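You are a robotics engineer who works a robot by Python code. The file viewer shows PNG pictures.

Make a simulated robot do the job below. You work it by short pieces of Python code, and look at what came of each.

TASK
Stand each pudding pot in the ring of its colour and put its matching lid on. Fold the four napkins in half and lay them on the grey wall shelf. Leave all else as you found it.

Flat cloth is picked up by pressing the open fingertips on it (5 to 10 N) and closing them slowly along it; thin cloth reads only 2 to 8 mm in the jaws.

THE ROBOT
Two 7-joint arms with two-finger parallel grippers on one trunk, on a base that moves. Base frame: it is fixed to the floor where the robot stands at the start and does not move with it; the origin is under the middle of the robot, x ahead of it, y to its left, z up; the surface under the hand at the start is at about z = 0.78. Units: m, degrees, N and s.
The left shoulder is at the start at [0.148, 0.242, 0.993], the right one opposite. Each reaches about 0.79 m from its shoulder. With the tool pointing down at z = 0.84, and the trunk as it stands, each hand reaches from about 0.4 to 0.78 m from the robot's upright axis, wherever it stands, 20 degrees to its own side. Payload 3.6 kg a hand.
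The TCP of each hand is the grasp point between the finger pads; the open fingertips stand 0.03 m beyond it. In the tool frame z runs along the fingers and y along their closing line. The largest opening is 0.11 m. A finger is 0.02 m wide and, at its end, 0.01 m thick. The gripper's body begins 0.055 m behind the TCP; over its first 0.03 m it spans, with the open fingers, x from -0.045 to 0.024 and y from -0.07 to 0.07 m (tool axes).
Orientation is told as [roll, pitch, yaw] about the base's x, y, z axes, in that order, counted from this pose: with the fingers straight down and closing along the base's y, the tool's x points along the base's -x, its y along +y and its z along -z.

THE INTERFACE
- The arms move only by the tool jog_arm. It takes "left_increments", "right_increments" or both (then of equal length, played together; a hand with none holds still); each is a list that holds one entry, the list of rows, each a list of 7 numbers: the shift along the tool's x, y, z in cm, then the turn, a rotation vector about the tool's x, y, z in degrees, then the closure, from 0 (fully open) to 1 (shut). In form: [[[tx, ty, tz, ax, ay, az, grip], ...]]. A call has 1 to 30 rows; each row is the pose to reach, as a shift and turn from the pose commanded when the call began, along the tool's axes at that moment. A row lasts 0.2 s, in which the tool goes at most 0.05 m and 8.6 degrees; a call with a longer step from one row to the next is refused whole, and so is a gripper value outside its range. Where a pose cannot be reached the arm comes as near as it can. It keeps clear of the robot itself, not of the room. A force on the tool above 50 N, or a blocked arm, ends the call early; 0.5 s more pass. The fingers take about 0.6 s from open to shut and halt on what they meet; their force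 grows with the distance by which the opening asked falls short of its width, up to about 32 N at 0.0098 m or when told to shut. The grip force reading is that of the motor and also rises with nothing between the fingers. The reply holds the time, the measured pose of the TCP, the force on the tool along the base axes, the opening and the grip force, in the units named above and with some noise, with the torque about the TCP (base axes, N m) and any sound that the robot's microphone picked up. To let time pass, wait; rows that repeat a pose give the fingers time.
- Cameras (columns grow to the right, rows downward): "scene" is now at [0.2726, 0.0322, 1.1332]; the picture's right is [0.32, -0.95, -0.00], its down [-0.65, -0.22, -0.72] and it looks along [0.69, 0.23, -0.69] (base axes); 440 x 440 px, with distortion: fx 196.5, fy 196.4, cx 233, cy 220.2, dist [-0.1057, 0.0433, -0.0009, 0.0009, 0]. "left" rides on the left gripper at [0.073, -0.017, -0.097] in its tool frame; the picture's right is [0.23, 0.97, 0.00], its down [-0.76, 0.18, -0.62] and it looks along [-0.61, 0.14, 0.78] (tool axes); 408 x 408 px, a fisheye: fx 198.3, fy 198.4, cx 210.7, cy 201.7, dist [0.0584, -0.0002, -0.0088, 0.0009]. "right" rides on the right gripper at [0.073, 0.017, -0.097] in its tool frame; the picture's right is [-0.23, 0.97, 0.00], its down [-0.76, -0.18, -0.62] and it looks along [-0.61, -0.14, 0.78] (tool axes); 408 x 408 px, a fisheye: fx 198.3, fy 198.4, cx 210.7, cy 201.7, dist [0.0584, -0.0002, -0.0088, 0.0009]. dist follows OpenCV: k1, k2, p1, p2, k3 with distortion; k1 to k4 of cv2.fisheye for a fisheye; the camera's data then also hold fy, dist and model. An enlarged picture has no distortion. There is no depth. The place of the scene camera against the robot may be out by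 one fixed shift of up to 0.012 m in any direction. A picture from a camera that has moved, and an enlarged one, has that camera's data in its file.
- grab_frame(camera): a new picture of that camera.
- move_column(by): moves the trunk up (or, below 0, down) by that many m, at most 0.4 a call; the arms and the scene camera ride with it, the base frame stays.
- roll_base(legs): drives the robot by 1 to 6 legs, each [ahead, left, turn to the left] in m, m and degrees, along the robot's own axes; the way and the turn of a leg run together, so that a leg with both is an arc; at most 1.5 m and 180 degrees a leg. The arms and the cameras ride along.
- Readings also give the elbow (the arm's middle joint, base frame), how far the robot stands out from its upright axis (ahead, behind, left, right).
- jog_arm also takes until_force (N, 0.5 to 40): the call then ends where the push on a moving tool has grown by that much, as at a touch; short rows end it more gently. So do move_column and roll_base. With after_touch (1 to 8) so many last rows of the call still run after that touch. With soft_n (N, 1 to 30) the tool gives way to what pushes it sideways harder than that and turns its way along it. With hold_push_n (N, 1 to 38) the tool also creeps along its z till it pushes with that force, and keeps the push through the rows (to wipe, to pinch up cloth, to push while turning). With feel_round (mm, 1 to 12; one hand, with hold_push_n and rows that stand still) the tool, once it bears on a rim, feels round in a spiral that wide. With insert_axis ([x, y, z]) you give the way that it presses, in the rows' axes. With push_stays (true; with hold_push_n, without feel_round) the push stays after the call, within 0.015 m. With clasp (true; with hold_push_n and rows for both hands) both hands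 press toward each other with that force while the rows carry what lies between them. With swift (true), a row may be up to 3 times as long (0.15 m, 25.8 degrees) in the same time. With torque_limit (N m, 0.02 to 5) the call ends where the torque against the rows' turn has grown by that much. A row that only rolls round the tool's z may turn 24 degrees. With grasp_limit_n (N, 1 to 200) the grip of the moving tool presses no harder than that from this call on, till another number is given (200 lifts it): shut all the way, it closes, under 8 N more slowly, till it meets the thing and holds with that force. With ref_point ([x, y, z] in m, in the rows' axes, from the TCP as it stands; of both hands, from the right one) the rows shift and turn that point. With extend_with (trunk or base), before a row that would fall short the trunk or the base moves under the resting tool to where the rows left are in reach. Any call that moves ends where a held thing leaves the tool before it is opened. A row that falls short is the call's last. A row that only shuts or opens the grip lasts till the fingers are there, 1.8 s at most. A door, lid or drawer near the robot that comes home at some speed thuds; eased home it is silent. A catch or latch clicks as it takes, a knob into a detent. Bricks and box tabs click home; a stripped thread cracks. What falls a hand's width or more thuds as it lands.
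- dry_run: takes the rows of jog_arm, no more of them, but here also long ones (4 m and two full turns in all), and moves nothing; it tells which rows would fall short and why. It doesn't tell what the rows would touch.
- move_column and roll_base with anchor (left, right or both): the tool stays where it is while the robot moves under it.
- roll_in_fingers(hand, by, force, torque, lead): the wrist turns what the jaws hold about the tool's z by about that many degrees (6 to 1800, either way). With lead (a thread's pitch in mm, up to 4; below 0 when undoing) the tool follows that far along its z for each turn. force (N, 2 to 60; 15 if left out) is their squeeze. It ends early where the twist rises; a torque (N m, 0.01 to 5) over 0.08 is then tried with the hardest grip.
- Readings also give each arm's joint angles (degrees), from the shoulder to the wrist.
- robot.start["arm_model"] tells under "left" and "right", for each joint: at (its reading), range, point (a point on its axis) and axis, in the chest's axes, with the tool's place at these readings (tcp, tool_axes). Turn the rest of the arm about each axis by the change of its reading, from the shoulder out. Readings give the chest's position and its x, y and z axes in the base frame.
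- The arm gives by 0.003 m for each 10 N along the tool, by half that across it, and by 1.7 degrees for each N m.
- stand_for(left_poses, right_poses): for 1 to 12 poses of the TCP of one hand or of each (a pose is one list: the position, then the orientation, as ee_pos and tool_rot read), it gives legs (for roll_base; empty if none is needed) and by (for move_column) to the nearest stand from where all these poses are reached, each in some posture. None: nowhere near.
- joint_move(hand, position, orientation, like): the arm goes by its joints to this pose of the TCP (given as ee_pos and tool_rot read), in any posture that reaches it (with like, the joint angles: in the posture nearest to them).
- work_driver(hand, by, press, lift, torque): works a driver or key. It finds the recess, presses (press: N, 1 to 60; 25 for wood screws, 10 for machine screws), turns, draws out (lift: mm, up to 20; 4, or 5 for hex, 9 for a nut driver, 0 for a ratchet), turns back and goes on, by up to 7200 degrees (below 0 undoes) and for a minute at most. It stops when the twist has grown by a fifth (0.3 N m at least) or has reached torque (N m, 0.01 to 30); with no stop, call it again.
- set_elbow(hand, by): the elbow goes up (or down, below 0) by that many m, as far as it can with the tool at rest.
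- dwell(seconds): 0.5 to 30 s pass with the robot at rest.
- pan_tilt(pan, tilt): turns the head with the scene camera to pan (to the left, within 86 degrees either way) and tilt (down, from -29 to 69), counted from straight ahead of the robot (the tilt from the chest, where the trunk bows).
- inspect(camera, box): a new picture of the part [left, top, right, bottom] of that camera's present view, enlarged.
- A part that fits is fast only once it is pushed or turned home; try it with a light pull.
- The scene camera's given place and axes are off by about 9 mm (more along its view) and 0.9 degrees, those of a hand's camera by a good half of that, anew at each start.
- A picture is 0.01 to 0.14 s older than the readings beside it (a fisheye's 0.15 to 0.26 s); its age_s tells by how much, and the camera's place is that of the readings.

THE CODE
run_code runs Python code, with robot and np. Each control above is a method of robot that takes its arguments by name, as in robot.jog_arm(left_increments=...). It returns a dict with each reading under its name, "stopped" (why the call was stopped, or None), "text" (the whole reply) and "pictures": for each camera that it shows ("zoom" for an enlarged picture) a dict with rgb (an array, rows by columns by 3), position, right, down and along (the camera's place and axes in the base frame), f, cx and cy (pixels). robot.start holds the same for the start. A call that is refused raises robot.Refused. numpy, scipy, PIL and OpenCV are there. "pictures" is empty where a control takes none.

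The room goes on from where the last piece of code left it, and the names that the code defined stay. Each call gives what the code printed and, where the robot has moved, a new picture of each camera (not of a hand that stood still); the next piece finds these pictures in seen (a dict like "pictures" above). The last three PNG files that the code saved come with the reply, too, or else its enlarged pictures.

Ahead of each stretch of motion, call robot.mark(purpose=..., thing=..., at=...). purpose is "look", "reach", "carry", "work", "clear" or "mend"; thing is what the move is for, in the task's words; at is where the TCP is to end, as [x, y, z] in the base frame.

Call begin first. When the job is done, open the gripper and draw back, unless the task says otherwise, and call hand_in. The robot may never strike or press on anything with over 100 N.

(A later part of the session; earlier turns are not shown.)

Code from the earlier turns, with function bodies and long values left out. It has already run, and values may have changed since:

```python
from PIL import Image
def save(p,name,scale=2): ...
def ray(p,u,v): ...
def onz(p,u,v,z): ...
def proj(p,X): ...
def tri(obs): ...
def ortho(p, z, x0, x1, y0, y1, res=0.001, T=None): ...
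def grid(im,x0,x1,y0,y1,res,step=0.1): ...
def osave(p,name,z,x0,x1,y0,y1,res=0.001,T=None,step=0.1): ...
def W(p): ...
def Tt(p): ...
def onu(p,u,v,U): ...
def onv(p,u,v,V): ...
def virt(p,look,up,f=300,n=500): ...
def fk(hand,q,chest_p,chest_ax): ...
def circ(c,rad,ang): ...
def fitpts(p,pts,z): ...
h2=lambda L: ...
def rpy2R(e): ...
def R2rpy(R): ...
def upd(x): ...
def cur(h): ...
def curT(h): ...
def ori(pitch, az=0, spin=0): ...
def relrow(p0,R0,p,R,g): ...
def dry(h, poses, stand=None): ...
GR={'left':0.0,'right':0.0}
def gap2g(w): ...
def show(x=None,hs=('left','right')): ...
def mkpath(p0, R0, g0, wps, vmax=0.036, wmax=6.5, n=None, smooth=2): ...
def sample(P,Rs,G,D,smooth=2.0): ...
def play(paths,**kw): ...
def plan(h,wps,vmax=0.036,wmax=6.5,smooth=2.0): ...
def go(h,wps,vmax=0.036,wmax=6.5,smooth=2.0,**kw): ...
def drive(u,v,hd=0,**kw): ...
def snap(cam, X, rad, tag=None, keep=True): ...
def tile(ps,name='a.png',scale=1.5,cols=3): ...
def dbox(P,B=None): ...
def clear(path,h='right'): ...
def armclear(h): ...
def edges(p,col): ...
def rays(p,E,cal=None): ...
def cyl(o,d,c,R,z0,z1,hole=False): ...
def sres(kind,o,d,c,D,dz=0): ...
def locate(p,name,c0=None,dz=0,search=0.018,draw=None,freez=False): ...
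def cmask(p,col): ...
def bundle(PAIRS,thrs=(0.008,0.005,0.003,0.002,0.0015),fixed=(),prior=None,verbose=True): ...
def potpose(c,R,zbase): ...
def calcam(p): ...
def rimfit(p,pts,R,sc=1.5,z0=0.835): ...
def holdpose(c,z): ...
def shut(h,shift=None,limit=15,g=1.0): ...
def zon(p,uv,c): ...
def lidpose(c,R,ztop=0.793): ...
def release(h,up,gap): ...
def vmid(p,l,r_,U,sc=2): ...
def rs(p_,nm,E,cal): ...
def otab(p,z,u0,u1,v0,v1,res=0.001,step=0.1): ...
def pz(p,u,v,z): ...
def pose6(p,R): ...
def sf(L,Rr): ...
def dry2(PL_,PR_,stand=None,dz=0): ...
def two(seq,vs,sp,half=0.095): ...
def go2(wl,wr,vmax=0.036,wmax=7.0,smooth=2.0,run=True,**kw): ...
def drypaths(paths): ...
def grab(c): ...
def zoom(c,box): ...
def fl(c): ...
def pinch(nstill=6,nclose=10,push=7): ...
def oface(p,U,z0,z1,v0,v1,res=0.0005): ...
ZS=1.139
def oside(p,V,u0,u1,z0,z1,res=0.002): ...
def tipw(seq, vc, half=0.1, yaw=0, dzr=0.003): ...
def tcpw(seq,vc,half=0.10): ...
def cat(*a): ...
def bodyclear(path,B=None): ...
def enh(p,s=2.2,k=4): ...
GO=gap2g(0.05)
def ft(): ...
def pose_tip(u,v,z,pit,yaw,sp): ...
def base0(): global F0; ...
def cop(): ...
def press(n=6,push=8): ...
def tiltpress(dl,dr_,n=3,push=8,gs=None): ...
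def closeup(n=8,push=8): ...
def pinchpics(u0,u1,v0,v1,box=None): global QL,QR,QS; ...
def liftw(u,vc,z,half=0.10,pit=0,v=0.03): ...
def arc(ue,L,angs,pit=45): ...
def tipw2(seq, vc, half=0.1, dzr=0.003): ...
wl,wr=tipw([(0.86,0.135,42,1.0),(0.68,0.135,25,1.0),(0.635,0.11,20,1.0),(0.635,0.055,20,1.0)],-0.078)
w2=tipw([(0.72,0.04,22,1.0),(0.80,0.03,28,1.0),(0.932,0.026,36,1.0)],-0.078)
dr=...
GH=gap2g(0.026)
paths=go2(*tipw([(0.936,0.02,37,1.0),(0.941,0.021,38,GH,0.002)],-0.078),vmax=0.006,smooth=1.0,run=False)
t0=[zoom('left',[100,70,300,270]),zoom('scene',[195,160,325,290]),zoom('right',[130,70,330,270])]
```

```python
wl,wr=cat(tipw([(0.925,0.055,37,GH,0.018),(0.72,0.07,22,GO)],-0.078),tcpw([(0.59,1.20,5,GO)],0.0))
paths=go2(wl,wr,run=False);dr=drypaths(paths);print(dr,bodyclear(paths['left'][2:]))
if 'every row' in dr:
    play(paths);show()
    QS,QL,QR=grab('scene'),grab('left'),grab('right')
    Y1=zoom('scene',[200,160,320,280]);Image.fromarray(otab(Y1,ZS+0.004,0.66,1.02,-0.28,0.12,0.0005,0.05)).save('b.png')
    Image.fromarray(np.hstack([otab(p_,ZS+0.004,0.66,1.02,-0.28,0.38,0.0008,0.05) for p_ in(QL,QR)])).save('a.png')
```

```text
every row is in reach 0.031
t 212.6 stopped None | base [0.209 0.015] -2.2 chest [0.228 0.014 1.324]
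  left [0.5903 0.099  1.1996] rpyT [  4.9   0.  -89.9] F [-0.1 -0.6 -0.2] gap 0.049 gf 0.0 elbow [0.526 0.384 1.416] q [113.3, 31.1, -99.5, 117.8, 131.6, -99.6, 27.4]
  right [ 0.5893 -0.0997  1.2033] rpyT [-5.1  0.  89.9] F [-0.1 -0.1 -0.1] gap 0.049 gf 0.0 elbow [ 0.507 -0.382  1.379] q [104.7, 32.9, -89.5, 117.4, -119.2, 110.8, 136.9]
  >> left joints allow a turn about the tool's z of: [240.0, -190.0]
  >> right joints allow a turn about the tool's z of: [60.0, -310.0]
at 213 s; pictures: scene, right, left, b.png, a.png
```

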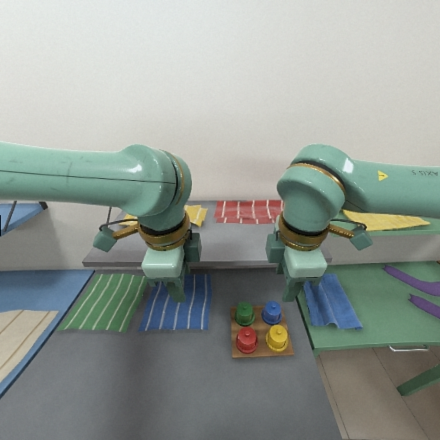

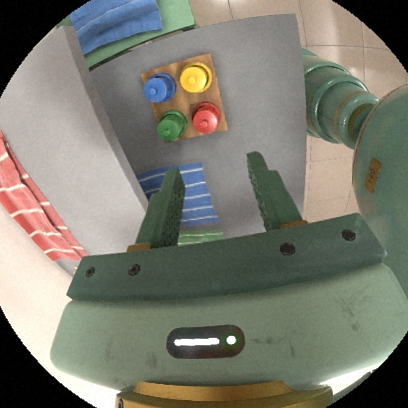

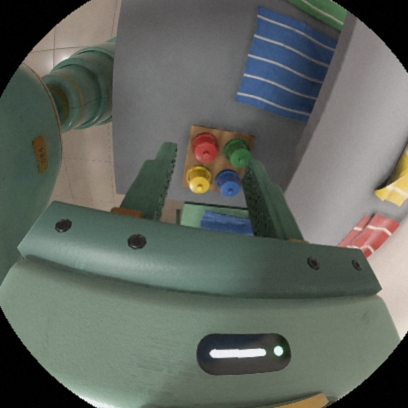

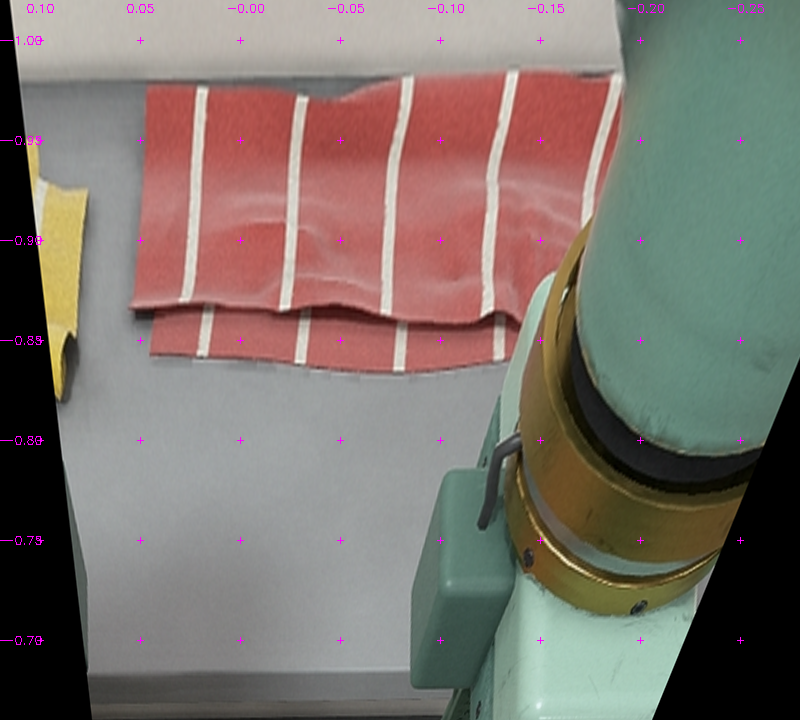

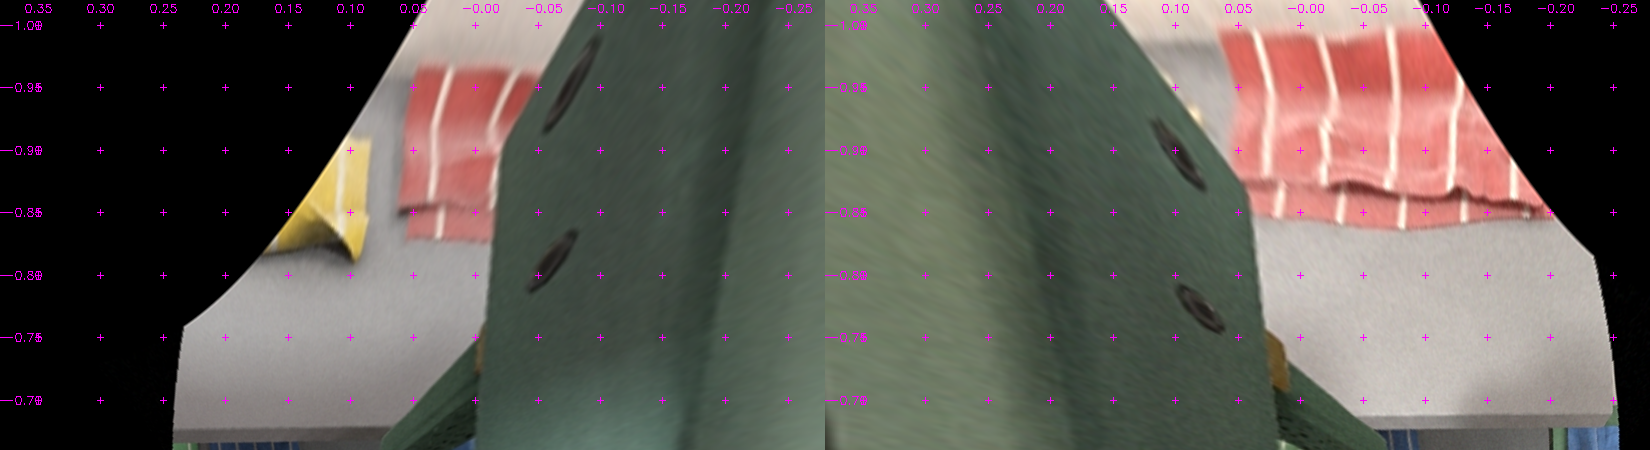

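```python
robot.mark(purpose='mend',thing='yellow napkin',at=list(W([0.93,0.10,1.17])))
drive(0.212,0.205,0);show()
def contact_pose(u,v,hh,sp,pit=40,dz=0):
    # pose whose lowest fingertip edge is at (u, v), hh over the shelf, fingers shut
    R=ori(pit,0,sp);a=np.radians(pit);tip=np.array([u+0.008*np.cos(a),v,ZS+dz+hh+0.008*np.sin(a)])
    return tip-0.03*R[:,2],R
A=contact_pose(0.938,0.305,0.035,-90);B=contact_pose(0.944,0.102,0.035,90,dz=0.003)
paths=go2([([0.74,0.30,1.25],ori(25,0,-90),0.8),(A[0],A[1],1.0)],[([0.74,0.102,1.253],ori(25,0,90),0.8),(B[0],B[1],1.0)],run=False)
dr=drypaths(paths);print(dr,bodyclear(paths['left']))
if 'every row' in dr:
    play(paths);show()
    QS,QL,QR=grab('scene'),grab('left'),grab('right')
    a_,b_,c_=zoom('left',[100,70,300,270]),zoom('scene',[175,160,295,280]),zoom('right',[130,70,330,270]);tile([a_,b_,c_])
    Image.fromarray(np.hstack([otab(a_,ZS+0.002,0.78,1.0,0.22,0.40,0.0004,0.02),otab(b_,ZS+0.003,0.78,1.0,0.05,0.37,0.0004,0.02),otab(c_,ZS+0.005,0.78,1.0,0.02,0.20,0.0004,0.02)])).save('b.png')
```

```text
t 215.0 stopped None | base [0.211 0.21 ] 0.3 chest [0.231 0.205 1.324]
  left [0.5894 0.3023 1.2002] rpyT [  4.9   0.  -88. ] F [-0.  -0.1 -0.2] gap 0.049 gf 0.0 elbow [0.515 0.585 1.416] q [113.3, 31.1, -99.5, 117.8, 131.6, -99.6, 27.4]
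  right [0.5949 0.1037 1.2034] rpyT [-5.2  0.  91.9] F [-0.1 -0.1  0.1] gap 0.049 gf 0.0 elbow [ 0.523 -0.18   1.379] q [104.7, 32.9, -89.5, 117.4, -119.2, 110.8, 136.9]
every row is in reach 0.021
t 218.5 stopped None | base [0.211 0.21 ] 0.3 chest [0.231 0.206 1.324]
  left [0.9249 0.3048 1.2033] rpyT [ 40.    0.1 -89.9] F [-0.3 -0.1 -0.6] gap 0.0 gf 24.7 elbow [0.562 0.466 1.337] q [95.5, 8.6, -89.3, 48.6, 83.8, -73.8, -23.1]
  right [0.9311 0.1016 1.2046] rpyT [-39.9   0.1  89.8] F [-1.1 -1.3  0. ] gap 0.0 gf 24.2 elbow [ 0.563 -0.052  1.337] q [95.4, 8.3, -88.7, 46.1, -136.5, 73.2, 113.7]
  >> left joints allow a turn about the tool's z of: [140.0, -190.0]
  >> right joints allow a turn about the tool's z of: [70.0, -290.0]
at 219 s; pictures: scene, right, left, a.png, b.png
```

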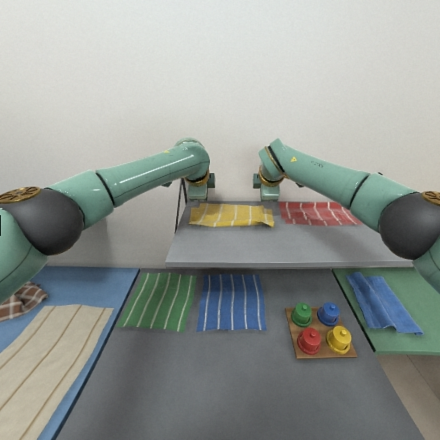

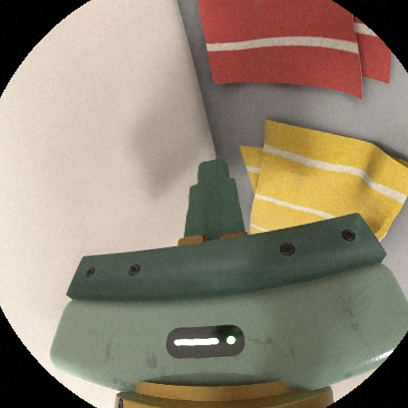

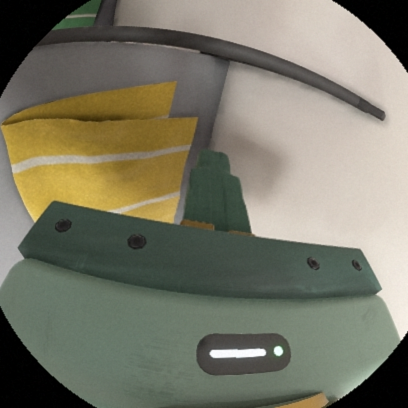

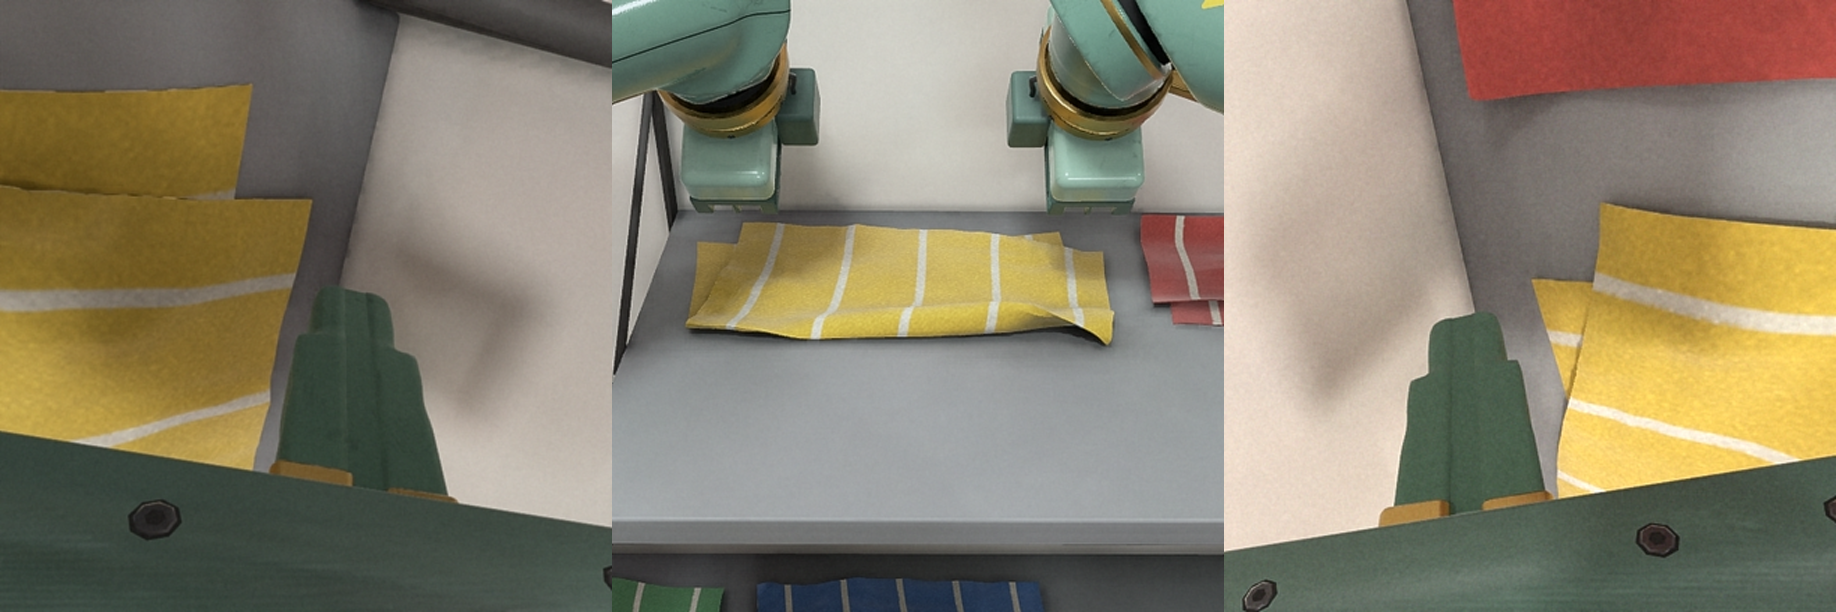

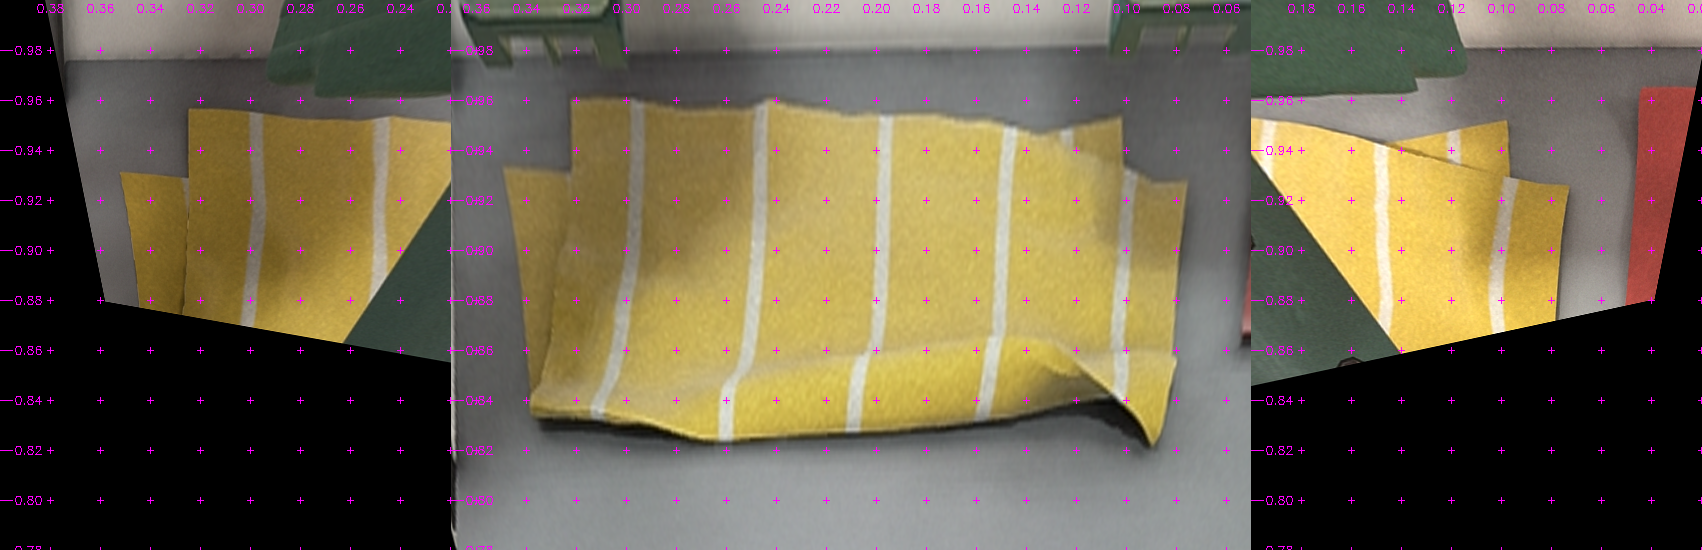

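```python
A=contact_pose(0.948,0.311,0.010,-90);B=contact_pose(0.944,0.102,0.010,90,dz=0.003)
paths=go2([(A[0],A[1],1.0)],[(B[0],B[1],1.0)],vmax=0.012,smooth=1.0,run=False);print(drypaths(paths));play(paths);base0()
for h,P_ in(('right',B),('left',A)):
    x=go(h,[(P_[0]-[0,0,0.018],P_[1],1.0,0.003)],smooth=0.5,until_force=3);print(h,x['stopped'] is not None,'contact height',round(curT(h)[0][2]-P_[0][2]+0.010,4))
show();ft()
tile([zoom('left',[100,70,300,270]),zoom('scene',[175,160,295,280]),zoom('right',[130,70,330,270])])
```

```text
every row is in reach
right True contact height 0.0018
left True contact height 0.0017
t 223.0 stopped stopped in row 5 (left hand): the force on the tool changed by as much as was asked; the commanded pose now lies on the row's line, as far along as the tool got | base [0.211 0.21 ] 0.3 chest [0.231 0.206 1.324]
  left [0.9346 0.311  1.1688] rpyT [ 40.1   0.1 -89.9] F [-0.6 -0.1 -0.2] gap 0.0 gf 24.4 elbow [0.562 0.458 1.317] q [91.9, 7.1, -89.2, 43.7, 80.9, -68.8, -26.8]
  right [0.931  0.1014 1.1719] rpyT [-39.9   0.1  90.3] F [-0.9 -1.3  0. ] gap 0.0 gf 23.6 elbow [ 0.563 -0.052  1.318] q [92.1, 8.6, -88.9, 46.4, -137.7, 70.0, 115.8]
  >> left joints allow a turn about the tool's z of: [140.0, -200.0]
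  >> stopped in row 5 (left hand): the force on the tool changed by as much as was asked; the commanded pose now lies on the row's line, as far along as the tool got
   left F [-0.57 -0.13 -0.2 ] T [ 0.029 -0.136 -0.02 ] z 1.1688 gap 0.0
   right F [-0.95 -1.27  0.  ] T [ 0.104 -0.13   0.12 ] z 1.1719 gap 0.0
at 223 s; pictures: scene, right, left, a.png
```

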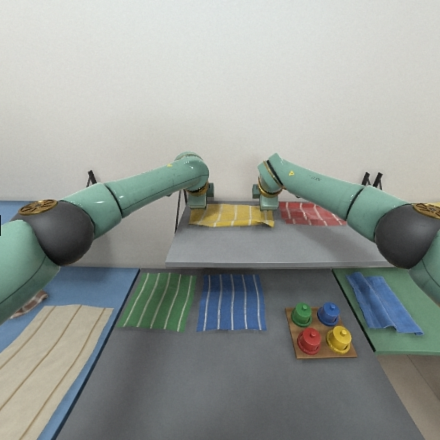

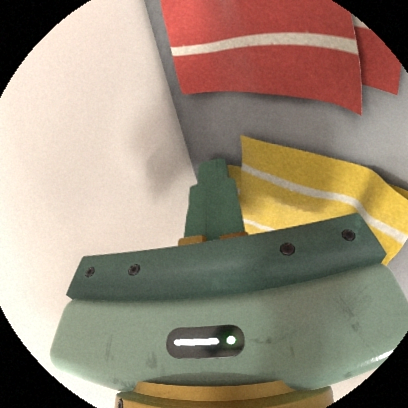

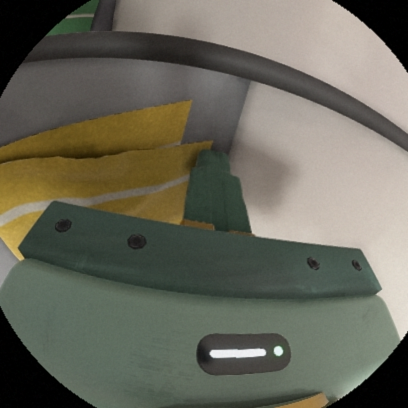

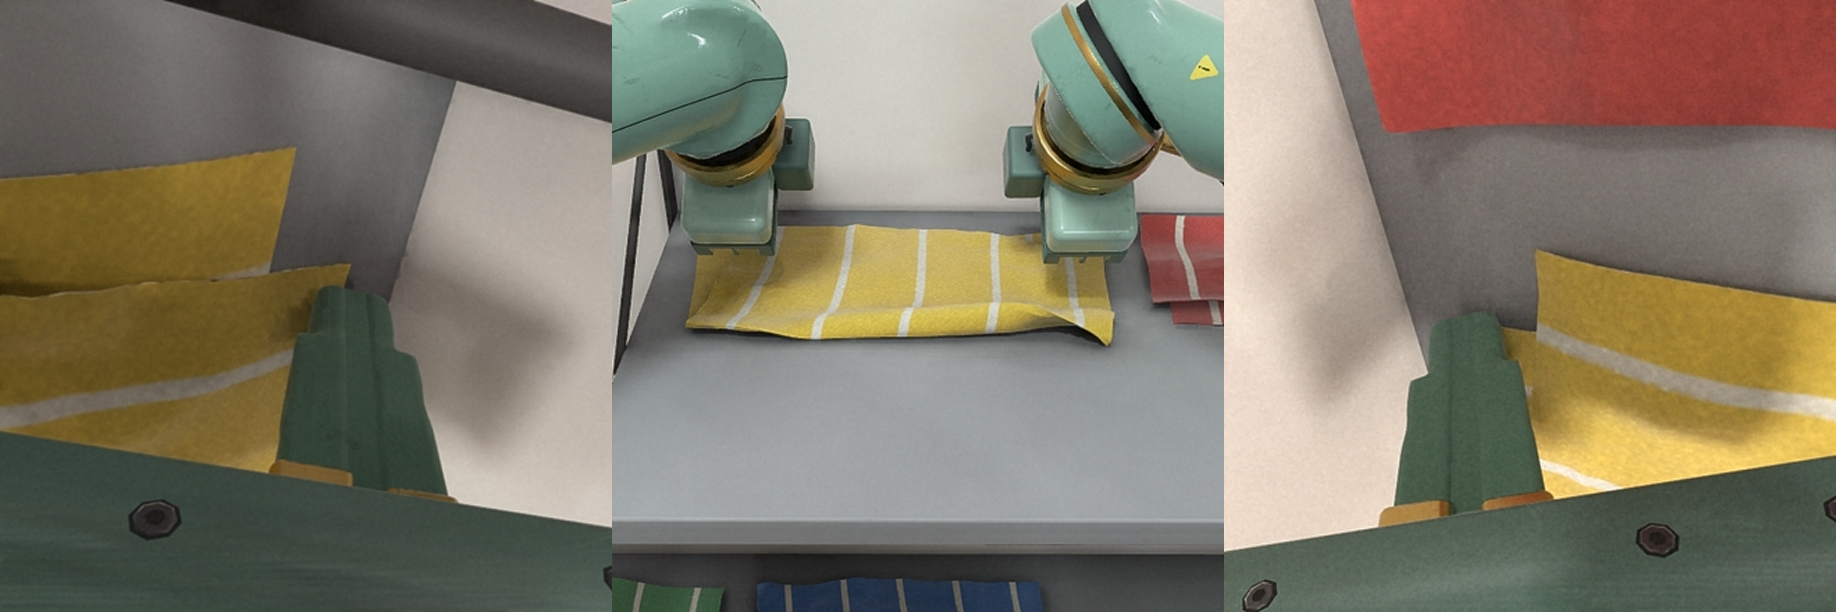

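```python
def slide(dl,dr_,n=4,down=0.0):
    args={}
    for h,d in(('left',dl),('right',dr_)):
        p,R=curT(h);rows=[relrow(p,R,p-[0,0,down],R,GR[h])] if down else []
        rows+=[relrow(p,R,p+np.array(d)*k/n-[0,0,down],R,GR[h]) for k in range(1,n+1)];args[h+'_increments']=[rows]
    return upd(robot.jog_arm(**args))
def ypics():
    a_,b_,c_=zoom('left',[100,70,300,270]),zoom('scene',[175,160,295,280]),zoom('right',[130,70,330,270]);tile([a_,b_,c_])
    Image.fromarray(np.hstack([otab(a_,ZS+0.002,0.78,1.0,0.22,0.40,0.0004,0.02),otab(b_,ZS+0.003,0.78,1.0,0.05,0.37,0.0004,0.02),otab(c_,ZS+0.005,0.78,1.0,0.02,0.20,0.0004,0.02)])).save('b.png')
slide([-0.006,0.011,0],[-0.006,-0.011,0],n=5,down=0.0015);show();cop();ypics()
```

```text
t 224.7 stopped None | base [0.211 0.21 ] 0.3 chest [0.23  0.206 1.324]
  left [0.9282 0.3213 1.1685] rpyT [ 40.2   0.  -89.9] F [ 0.2 -0.9  2.7] gap 0.0 gf 24.6 elbow [0.561 0.477 1.317] q [91.9, 10.6, -89.5, 49.2, 80.2, -69.6, -24.3]
  right [0.9246 0.0915 1.1719] rpyT [-40.1   0.   90.3] F [-0.9 -0.6  2.8] gap 0.0 gf 23.8 elbow [ 0.562 -0.071  1.318] q [92.1, 12.0, -89.3, 51.6, -138.8, 70.7, 117.6]
  >> left joints allow a turn about the tool's z of: [140.0, -200.0]
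  >> right joints allow a turn about the tool's z of: [60.0, -300.0]
   left F [ 0.5 -0.6  3. ] centre of push u 0.0241 v -0.0108 z 1.1685
   right F [0.3 0.6 2.7] centre of push u 0.0281 v 0.0176 z 1.1719
at 225 s; pictures: scene, right, left, a.png, b.png
```

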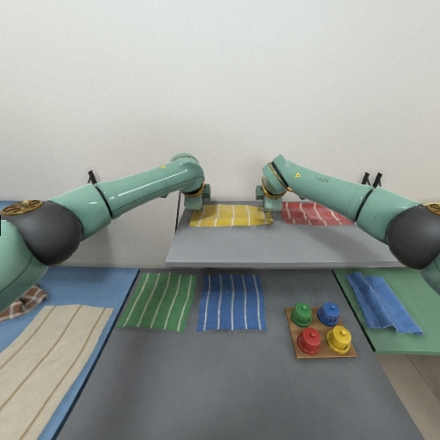

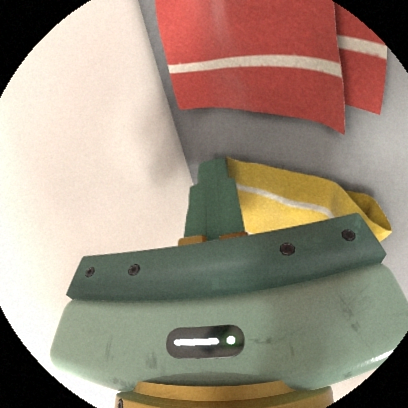

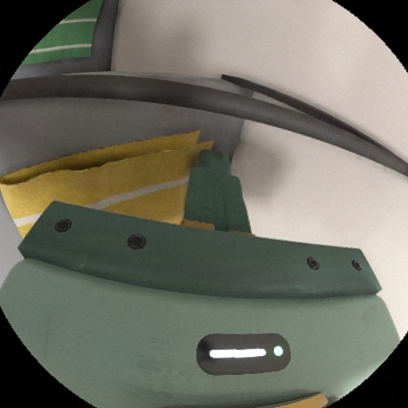

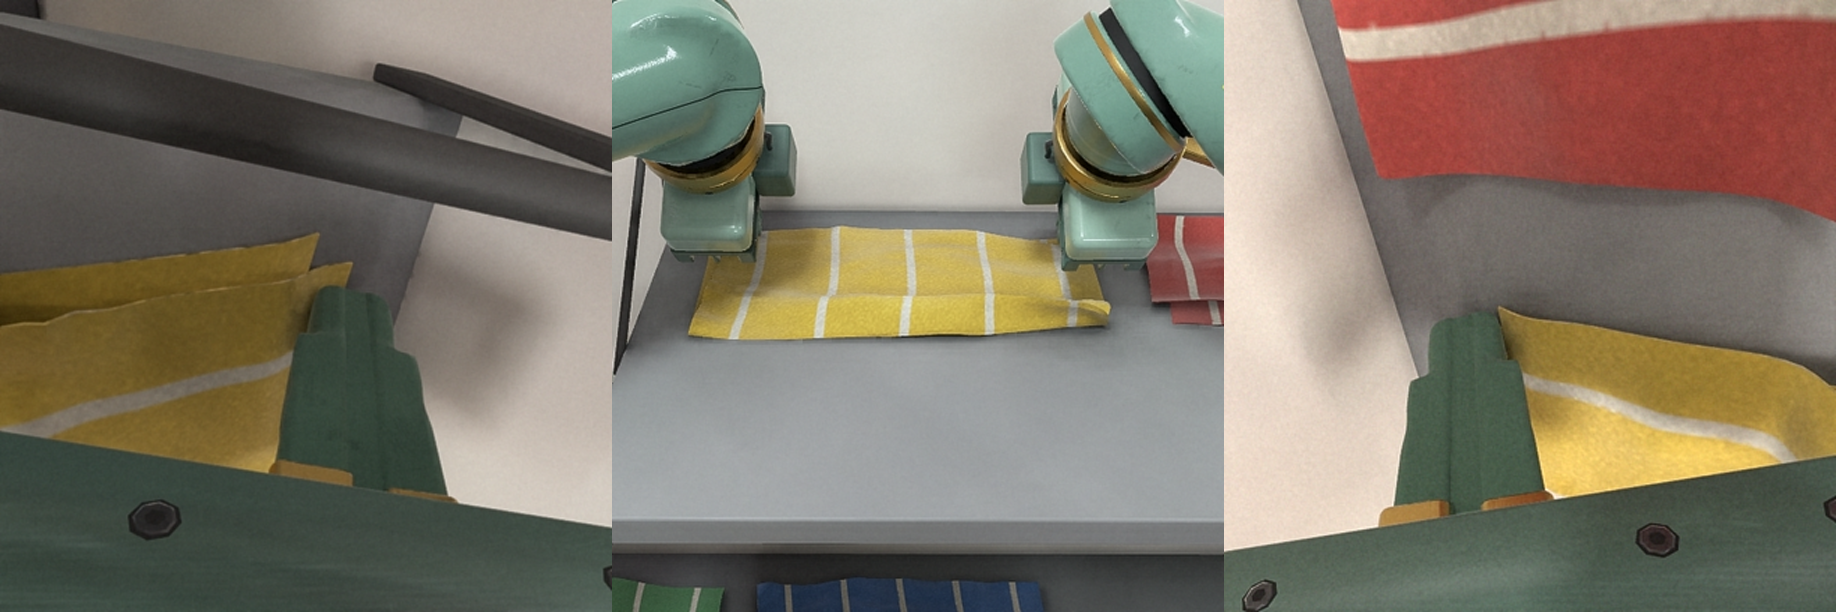

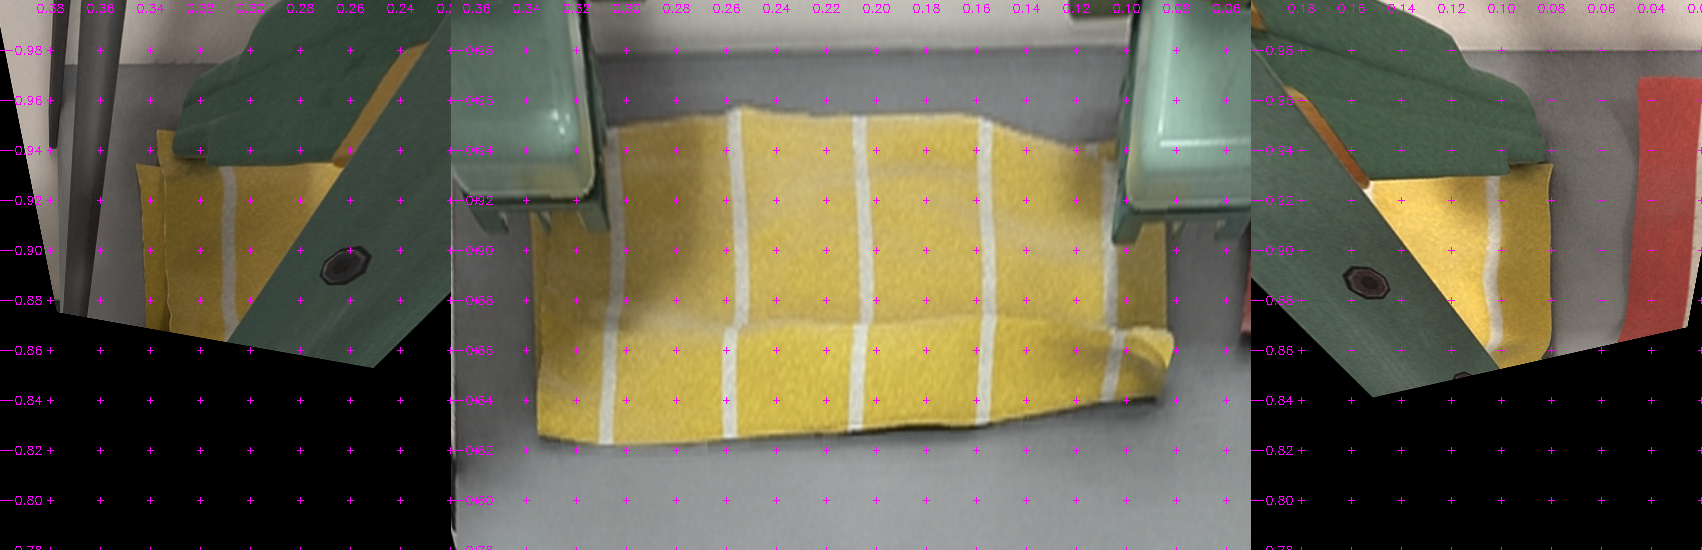

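```python
pl,Rl_=curT('left');pr,Rr_=curT('right')
robot.mark(purpose='clear',thing='yellow napkin',at=list(W([0.58,0.107,1.2])))
GO=gap2g(0.05)
wl,wr=cat(([(pl+[-0.004,0,0.045],Rl_,1.0,0.018)],[(pr+[-0.004,0,0.045],Rr_,1.0,0.018)]),tipw([(0.72,0.07,22,GO)],0.207),tcpw([(0.595,1.20,3,GO)],0.207))
paths=go2(wl,wr,run=False);dr=drypaths(paths);print(dr,bodyclear(paths['left'][3:]))
if 'every row' in dr:
    play(paths);show()
    Y1=zoom('scene',[175,160,295,280]);Image.fromarray(otab(Y1,ZS+0.003,0.78,1.0,0.05,0.37,0.0004,0.02)).save('b.png')
    QS,QL,QR=grab('scene'),grab('left'),grab('right')
    Image.fromarray(np.hstack([otab(p_,0.783,0.66,1.0,0.04,0.38,0.0006,0.05) for p_ in(QL,QS,QR)])).save('a.png')
```

```text
every row is in reach 0.033
t 228.0 stopped None | base [0.211 0.21 ] 0.3 chest [0.231 0.206 1.323]
  left [0.5953 0.3079 1.1998] rpyT [  3.1   0.  -90.2] F [ 0.2 -0.5 -0.4] gap 0.049 gf 0.0 elbow [0.518 0.59  1.401] q [110.1, 32.1, -96.4, 115.7, 133.6, -103.7, 24.8]
  right [0.5959 0.1057 1.2031] rpyT [-3.   0.1 90. ] F [-0.2 -0.3  0.2] gap 0.0493 gf 0.0 elbow [ 0.526 -0.176  1.37 ] q [102.4, 32.2, -87.1, 115.5, -120.2, 114.4, 136.0]
  >> left joints allow a turn about the tool's z of: [240.0, -190.0]
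  >> right joints allow a turn about the tool's z of: [60.0, -310.0]
at 228 s; pictures: scene, right, left, b.png, a.png
```

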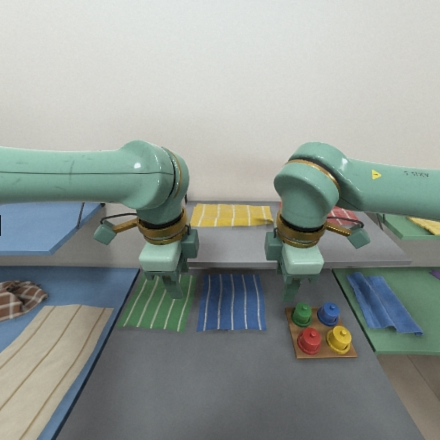

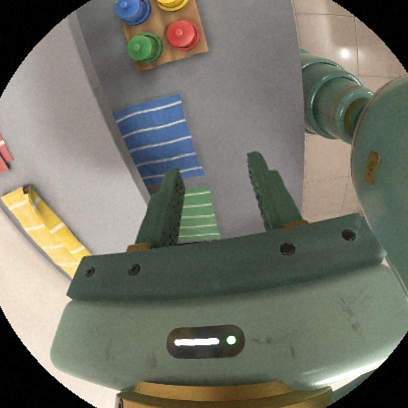

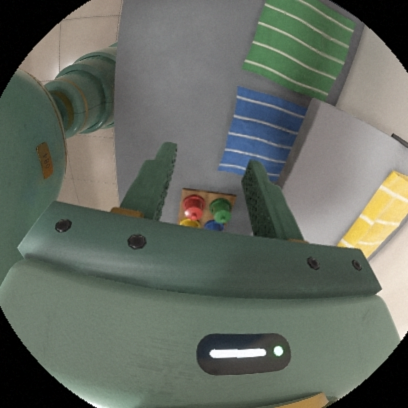

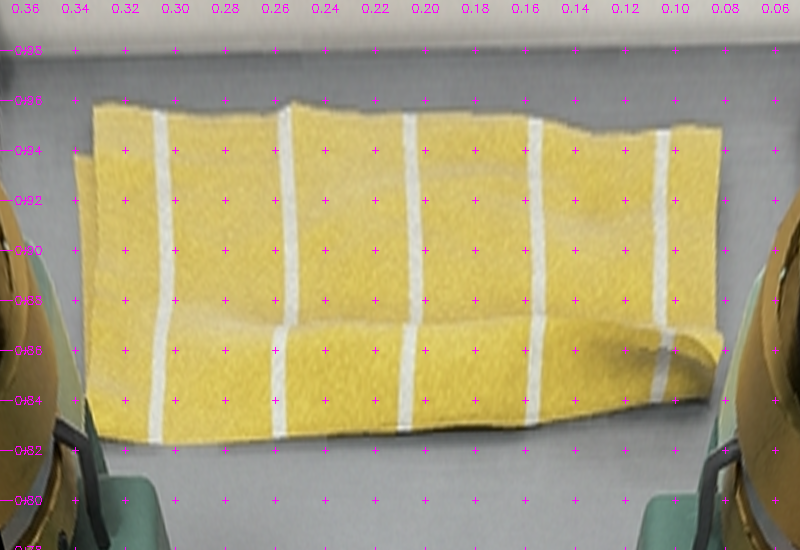

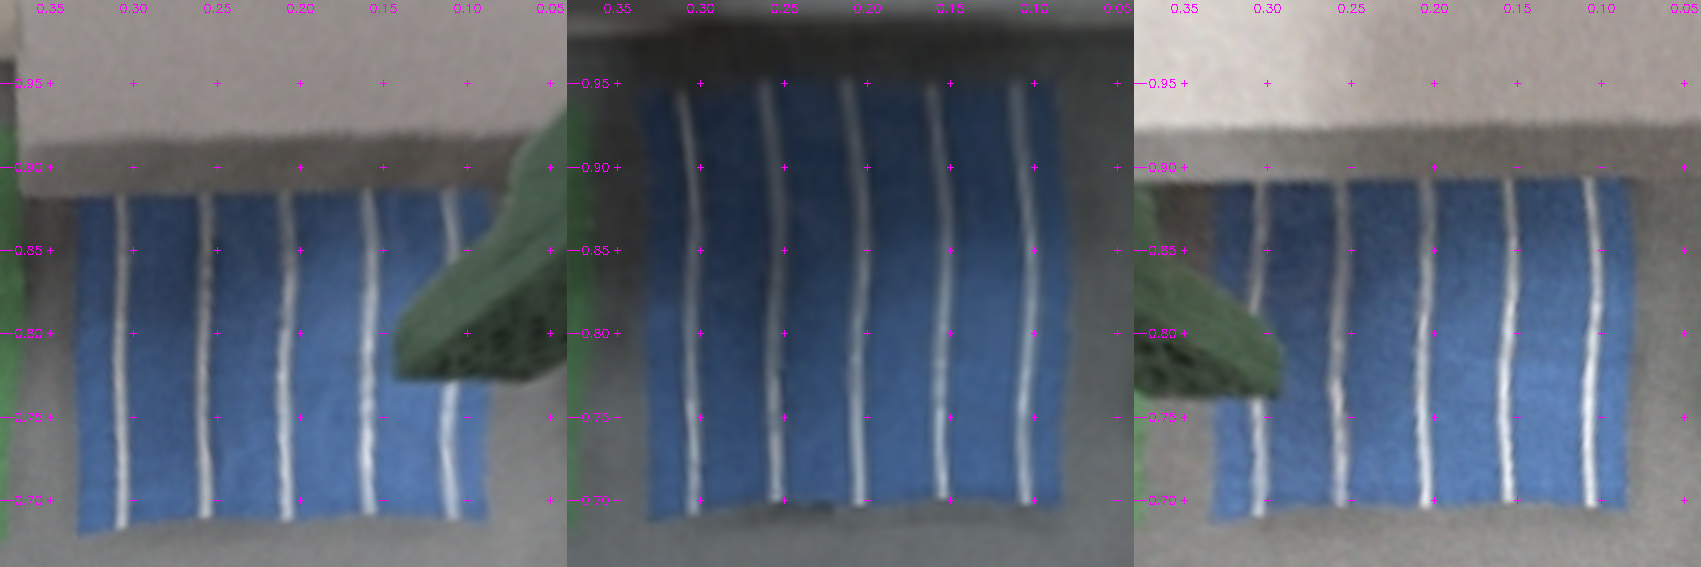

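```python
robot.mark(purpose='reach',thing='blue napkin',at=list(W([0.82,0.106,0.812])))
upd(robot.roll_base(legs=[[-0.08,-0.003,0.0]]))
x=upd(robot.move_column(by=-0.31));show();print(x['chest axes'],x['stands out'])
paths=go2(*tcpw([(0.60,0.865,0,GO),(0.70,0.85,0,GO),(0.818,0.846,0,GO)],0.205),run=False);dr=drypaths(paths);print(dr,clear(paths['left'],'left'),clear(paths['right']))
if 'every row' in dr and not x['stopped']:
    # first half, then check the forearms before going under the shelf
    play(paths);show();print(armclear('left'),armclear('right'))
    QS,QL,QR=grab('scene'),grab('left'),grab('right')
    Image.fromarray(np.hstack([otab(QL,0.7815,0.66,1.0,0.04,0.38,0.0006,0.05),otab(QR,0.784,0.66,1.0,0.04,0.38,0.0006,0.05)])).save('a.png')
```

```text
t 234.1 stopped None | base [0.131 0.204] 0.1 chest [0.256 0.203 1.014]
  left [0.5164 0.3038 0.8901] rpyT [  2.9  -0.2 -90.1] F [ 0.3 -0.5 -0.6] gap 0.049 gf 0.0 elbow [0.525 0.591 1.125] q [135.7, 32.8, -98.1, 135.7, 135.4, -95.2, 38.6]
  right [0.5168 0.1032 0.8934] rpyT [-3.   0.1 89.9] F [-0.3 -0.2  0.1] gap 0.0493 gf 0.0 elbow [ 0.556 -0.176  1.027] q [112.3, 31.2, -74.7, 135.5, -124.1, 125.9, 150.9]
[[0.891, 0.2986, -0.3421], [-0.3177, 0.9482, 0.0], [0.3244, 0.1087, 0.9396]] [0.49, 0.33, 0.45, 0.44]
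every row is in reach {'n': 11, 'wrist_shelf': np.float64(0.024), 'cam_shelf': np.float64(0.125), 'cam_wall': np.float64(0.132)} {'n': 11, 'wrist_shelf': np.float64(0.021), 'cam_shelf': np.float64(0.122), 'cam_wall': np.float64(0.132)}
t 236.9 stopped None | base [0.131 0.204] 0.1 chest [0.256 0.203 1.014]
  left [0.8187 0.3055 0.8447] rpyT [ -0.1   0.1 -90.3] F [ 0.3 -0.7 -0.4] gap 0.049 gf 0.0 elbow [0.584 0.476 1.033] q [115.1, 11.0, -95.0, 53.2, 131.7, -109.5, -13.1]
  right [0.8177 0.1048 0.8475] rpyT [ 0.2  0.  89.9] F [-0.3  0.1 -0.1] gap 0.0493 gf 0.1 elbow [ 0.586 -0.069  1.026] q [113.5, 11.0, -90.5, 53.5, -124.1, 112.7, 95.8]
  >> left joints allow a turn about the tool's z of: [170.0, -200.0]
  >> right joints allow a turn about the tool's z of: [80.0, -270.0]
0.031 0.028
at 237 s; pictures: scene, right, left, a.png
```

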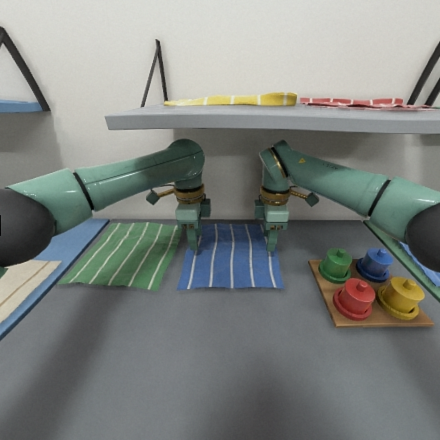

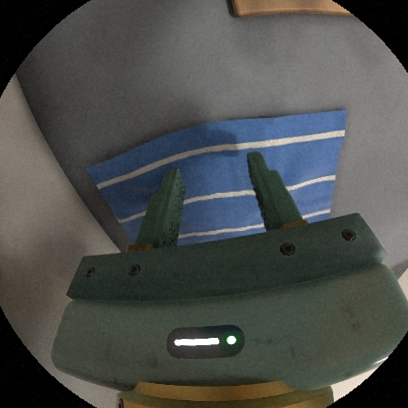

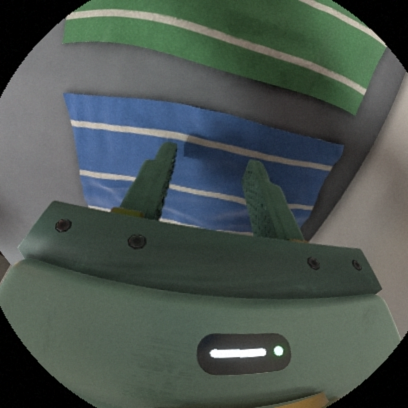

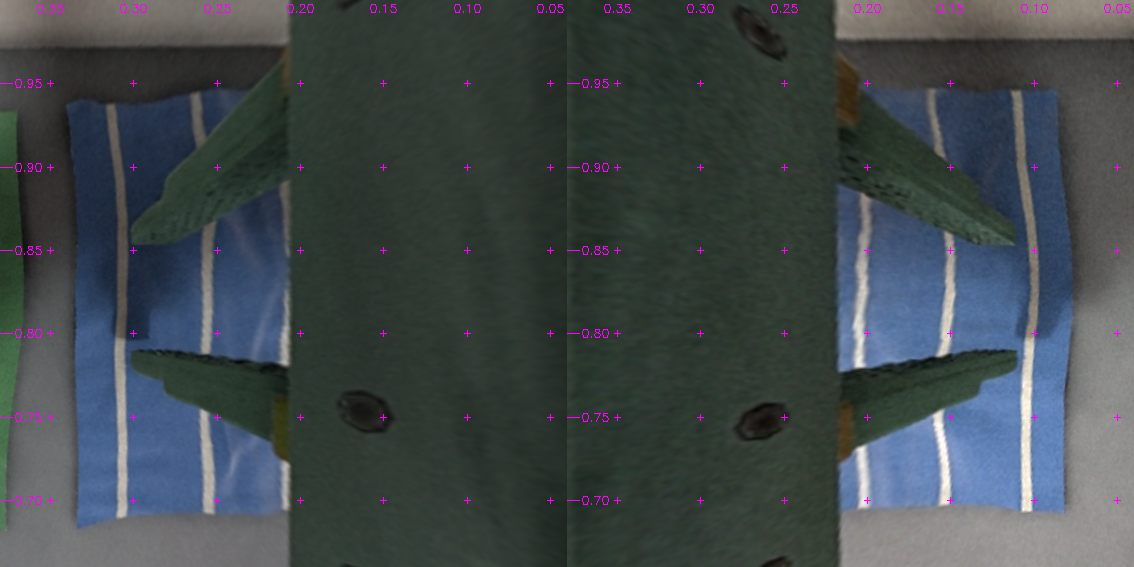

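```python
Hh=zoom('scene',[150,30,310,190]);Image.fromarray(oface(Hh,0.84,1.10,1.22,-0.05,0.40,0.0004)).save('b.png')
yaw=0.8
gl,RL=pose_tip(0.814,0.304,0.817,-0.15,yaw,-90);gr,RR=pose_tip(0.820,0.104,0.820,-0.05,yaw,90)
go2([(gl,RL,GO,0.012)],[(gr,RR,GO,0.012)],smooth=1.5);show();base0()
robot.mark(purpose='work',thing='blue napkin',at=list(W([0.82,0.104,0.812])))
press(5);c=cop();show()
```

```text
t 238.2 stopped None | base [0.131 0.204] 0.1 chest [0.256 0.203 1.014]
  left [0.8138 0.3034 0.8177] rpyT [ -0.2   0.1 -88.9] F [ 0.2 -0.6 -0.4] gap 0.049 gf 0.1 elbow [0.584 0.48  1.019] q [112.6, 11.7, -95.4, 55.6, 128.6, -106.2, -11.8]
  right [0.8211 0.1048 0.8199] rpyT [-0.2 -0.1 90.9] F [-0.4 -0.2  0.2] gap 0.0493 gf 0.1 elbow [ 0.587 -0.068  1.01 ] q [110.5, 10.8, -90.4, 53.0, -124.7, 109.2, 96.2]
  >> left joints allow a turn about the tool's z of: [170.0, -200.0]
  >> right joints allow a turn about the tool's z of: [80.0, -270.0]
   left F [ 1.9 -0.2 10.9] centre of push u -0.0088 v 0.0047 z 0.8097
   right F [3.4 0.5 7.7] centre of push u -0.0368 v -0.0025 z 0.8132
t 239.4 stopped None | base [0.131 0.204] 0.1 chest [0.255 0.203 1.014]
  left [0.8139 0.3034 0.8097] rpyT [ -0.1   0.1 -88.9] F [ 2.2 -0.8 10.5] gap 0.049 gf 0.0 elbow [0.585 0.479 1.014] q [111.6, 11.5, -95.3, 55.1, 127.3, -105.2, -12.4]
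  right [0.8207 0.1044 0.8132] rpyT [-0.2 -0.2 90.9] F [3.1 0.3 7.9] gap 0.049 gf 0.1 elbow [ 0.587 -0.067  1.006] q [109.6, 10.6, -90.3, 52.5, -124.8, 108.4, 96.4]
  >> left joints allow a turn about the tool's z of: [170.0, -200.0]
  >> right joints allow a turn about the tool's z of: [80.0, -270.0]
at 239 s; pictures: scene, right, left, b.png
```

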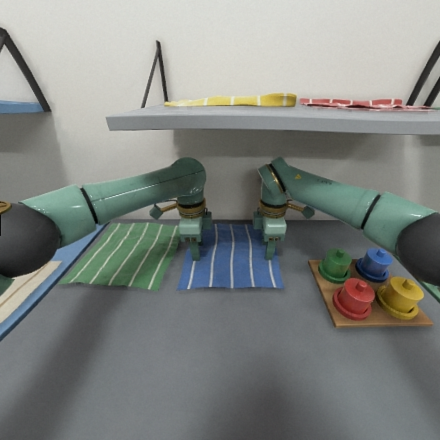

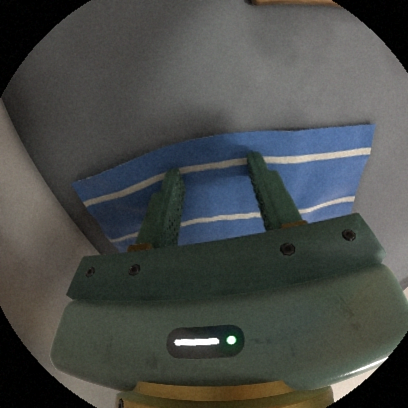

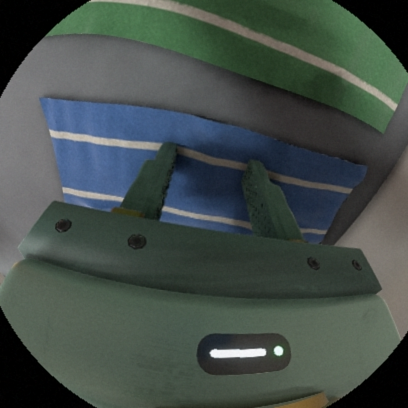

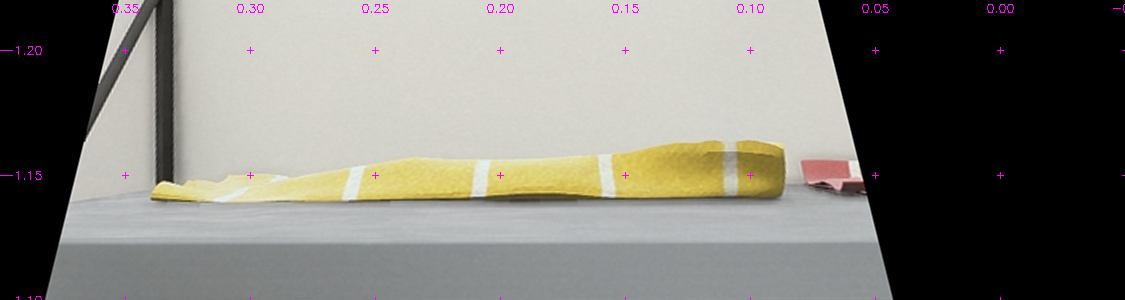

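```python
for i in range(3):
    d={h:float(np.clip(c[h]*16,-0.55,0.55)) if abs(c[h])>0.007 else 0.0 for h in c}
    if max(abs(c[h]) for h in c)<0.014: break
    tiltpress(d['left'],d['right'],n=2);c=cop()
if max(abs(c[h]) for h in c)<0.018:
    x=closeup()
    if x['stopped']:
        rows=[[0,0,0,0,0,0,1.0]]*2;x=upd(robot.jog_arm(left_increments=[rows],right_increments=[rows]));show()
    pinchpics(0.66,1.0,0.04,0.38)
```

```text
left F [2.7 0.4 8. ] centre of push u -0.0088 v 0.0021 z 0.8097
   right F [1.6 0.  7.5] centre of push u -0.0093 v -0.0004 z 0.813
t 244.0 stopped None | base [0.131 0.204] 0.1 chest [0.255 0.203 1.014]
  left [0.8128 0.3033 0.81  ] rpyT [  0.1   0.  -88.8] F [-0.4 -0.3  9.9] gap 0.002 gf 25.7 elbow [0.585 0.481 1.013] q [111.5, 11.8, -95.1, 55.7, 127.1, -105.1, -12.0]
  right [0.8202 0.105  0.813 ] rpyT [ 0.2 -0.1 90.9] F [ 1.5 -0.1  5.9] gap 0.0075 gf 24.0 elbow [ 0.587 -0.066  1.006] q [109.7, 10.3, -90.6, 51.9, -124.6, 108.8, 95.9]
  >> left joints allow a turn about the tool's z of: [170.0, -200.0]
  >> right joints allow a turn about the tool's z of: [80.0, -270.0]
   left F [-0.41 -0.28  9.9 ] T [0.168 0.06  0.02 ] z 0.81 gap 0.002
   right F [ 1.55 -0.09  5.9 ] T [ 0.041 -0.13   0.   ] z 0.813 gap 0.0075
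at 244 s; pictures: scene, right, left, a.png, b.png
```

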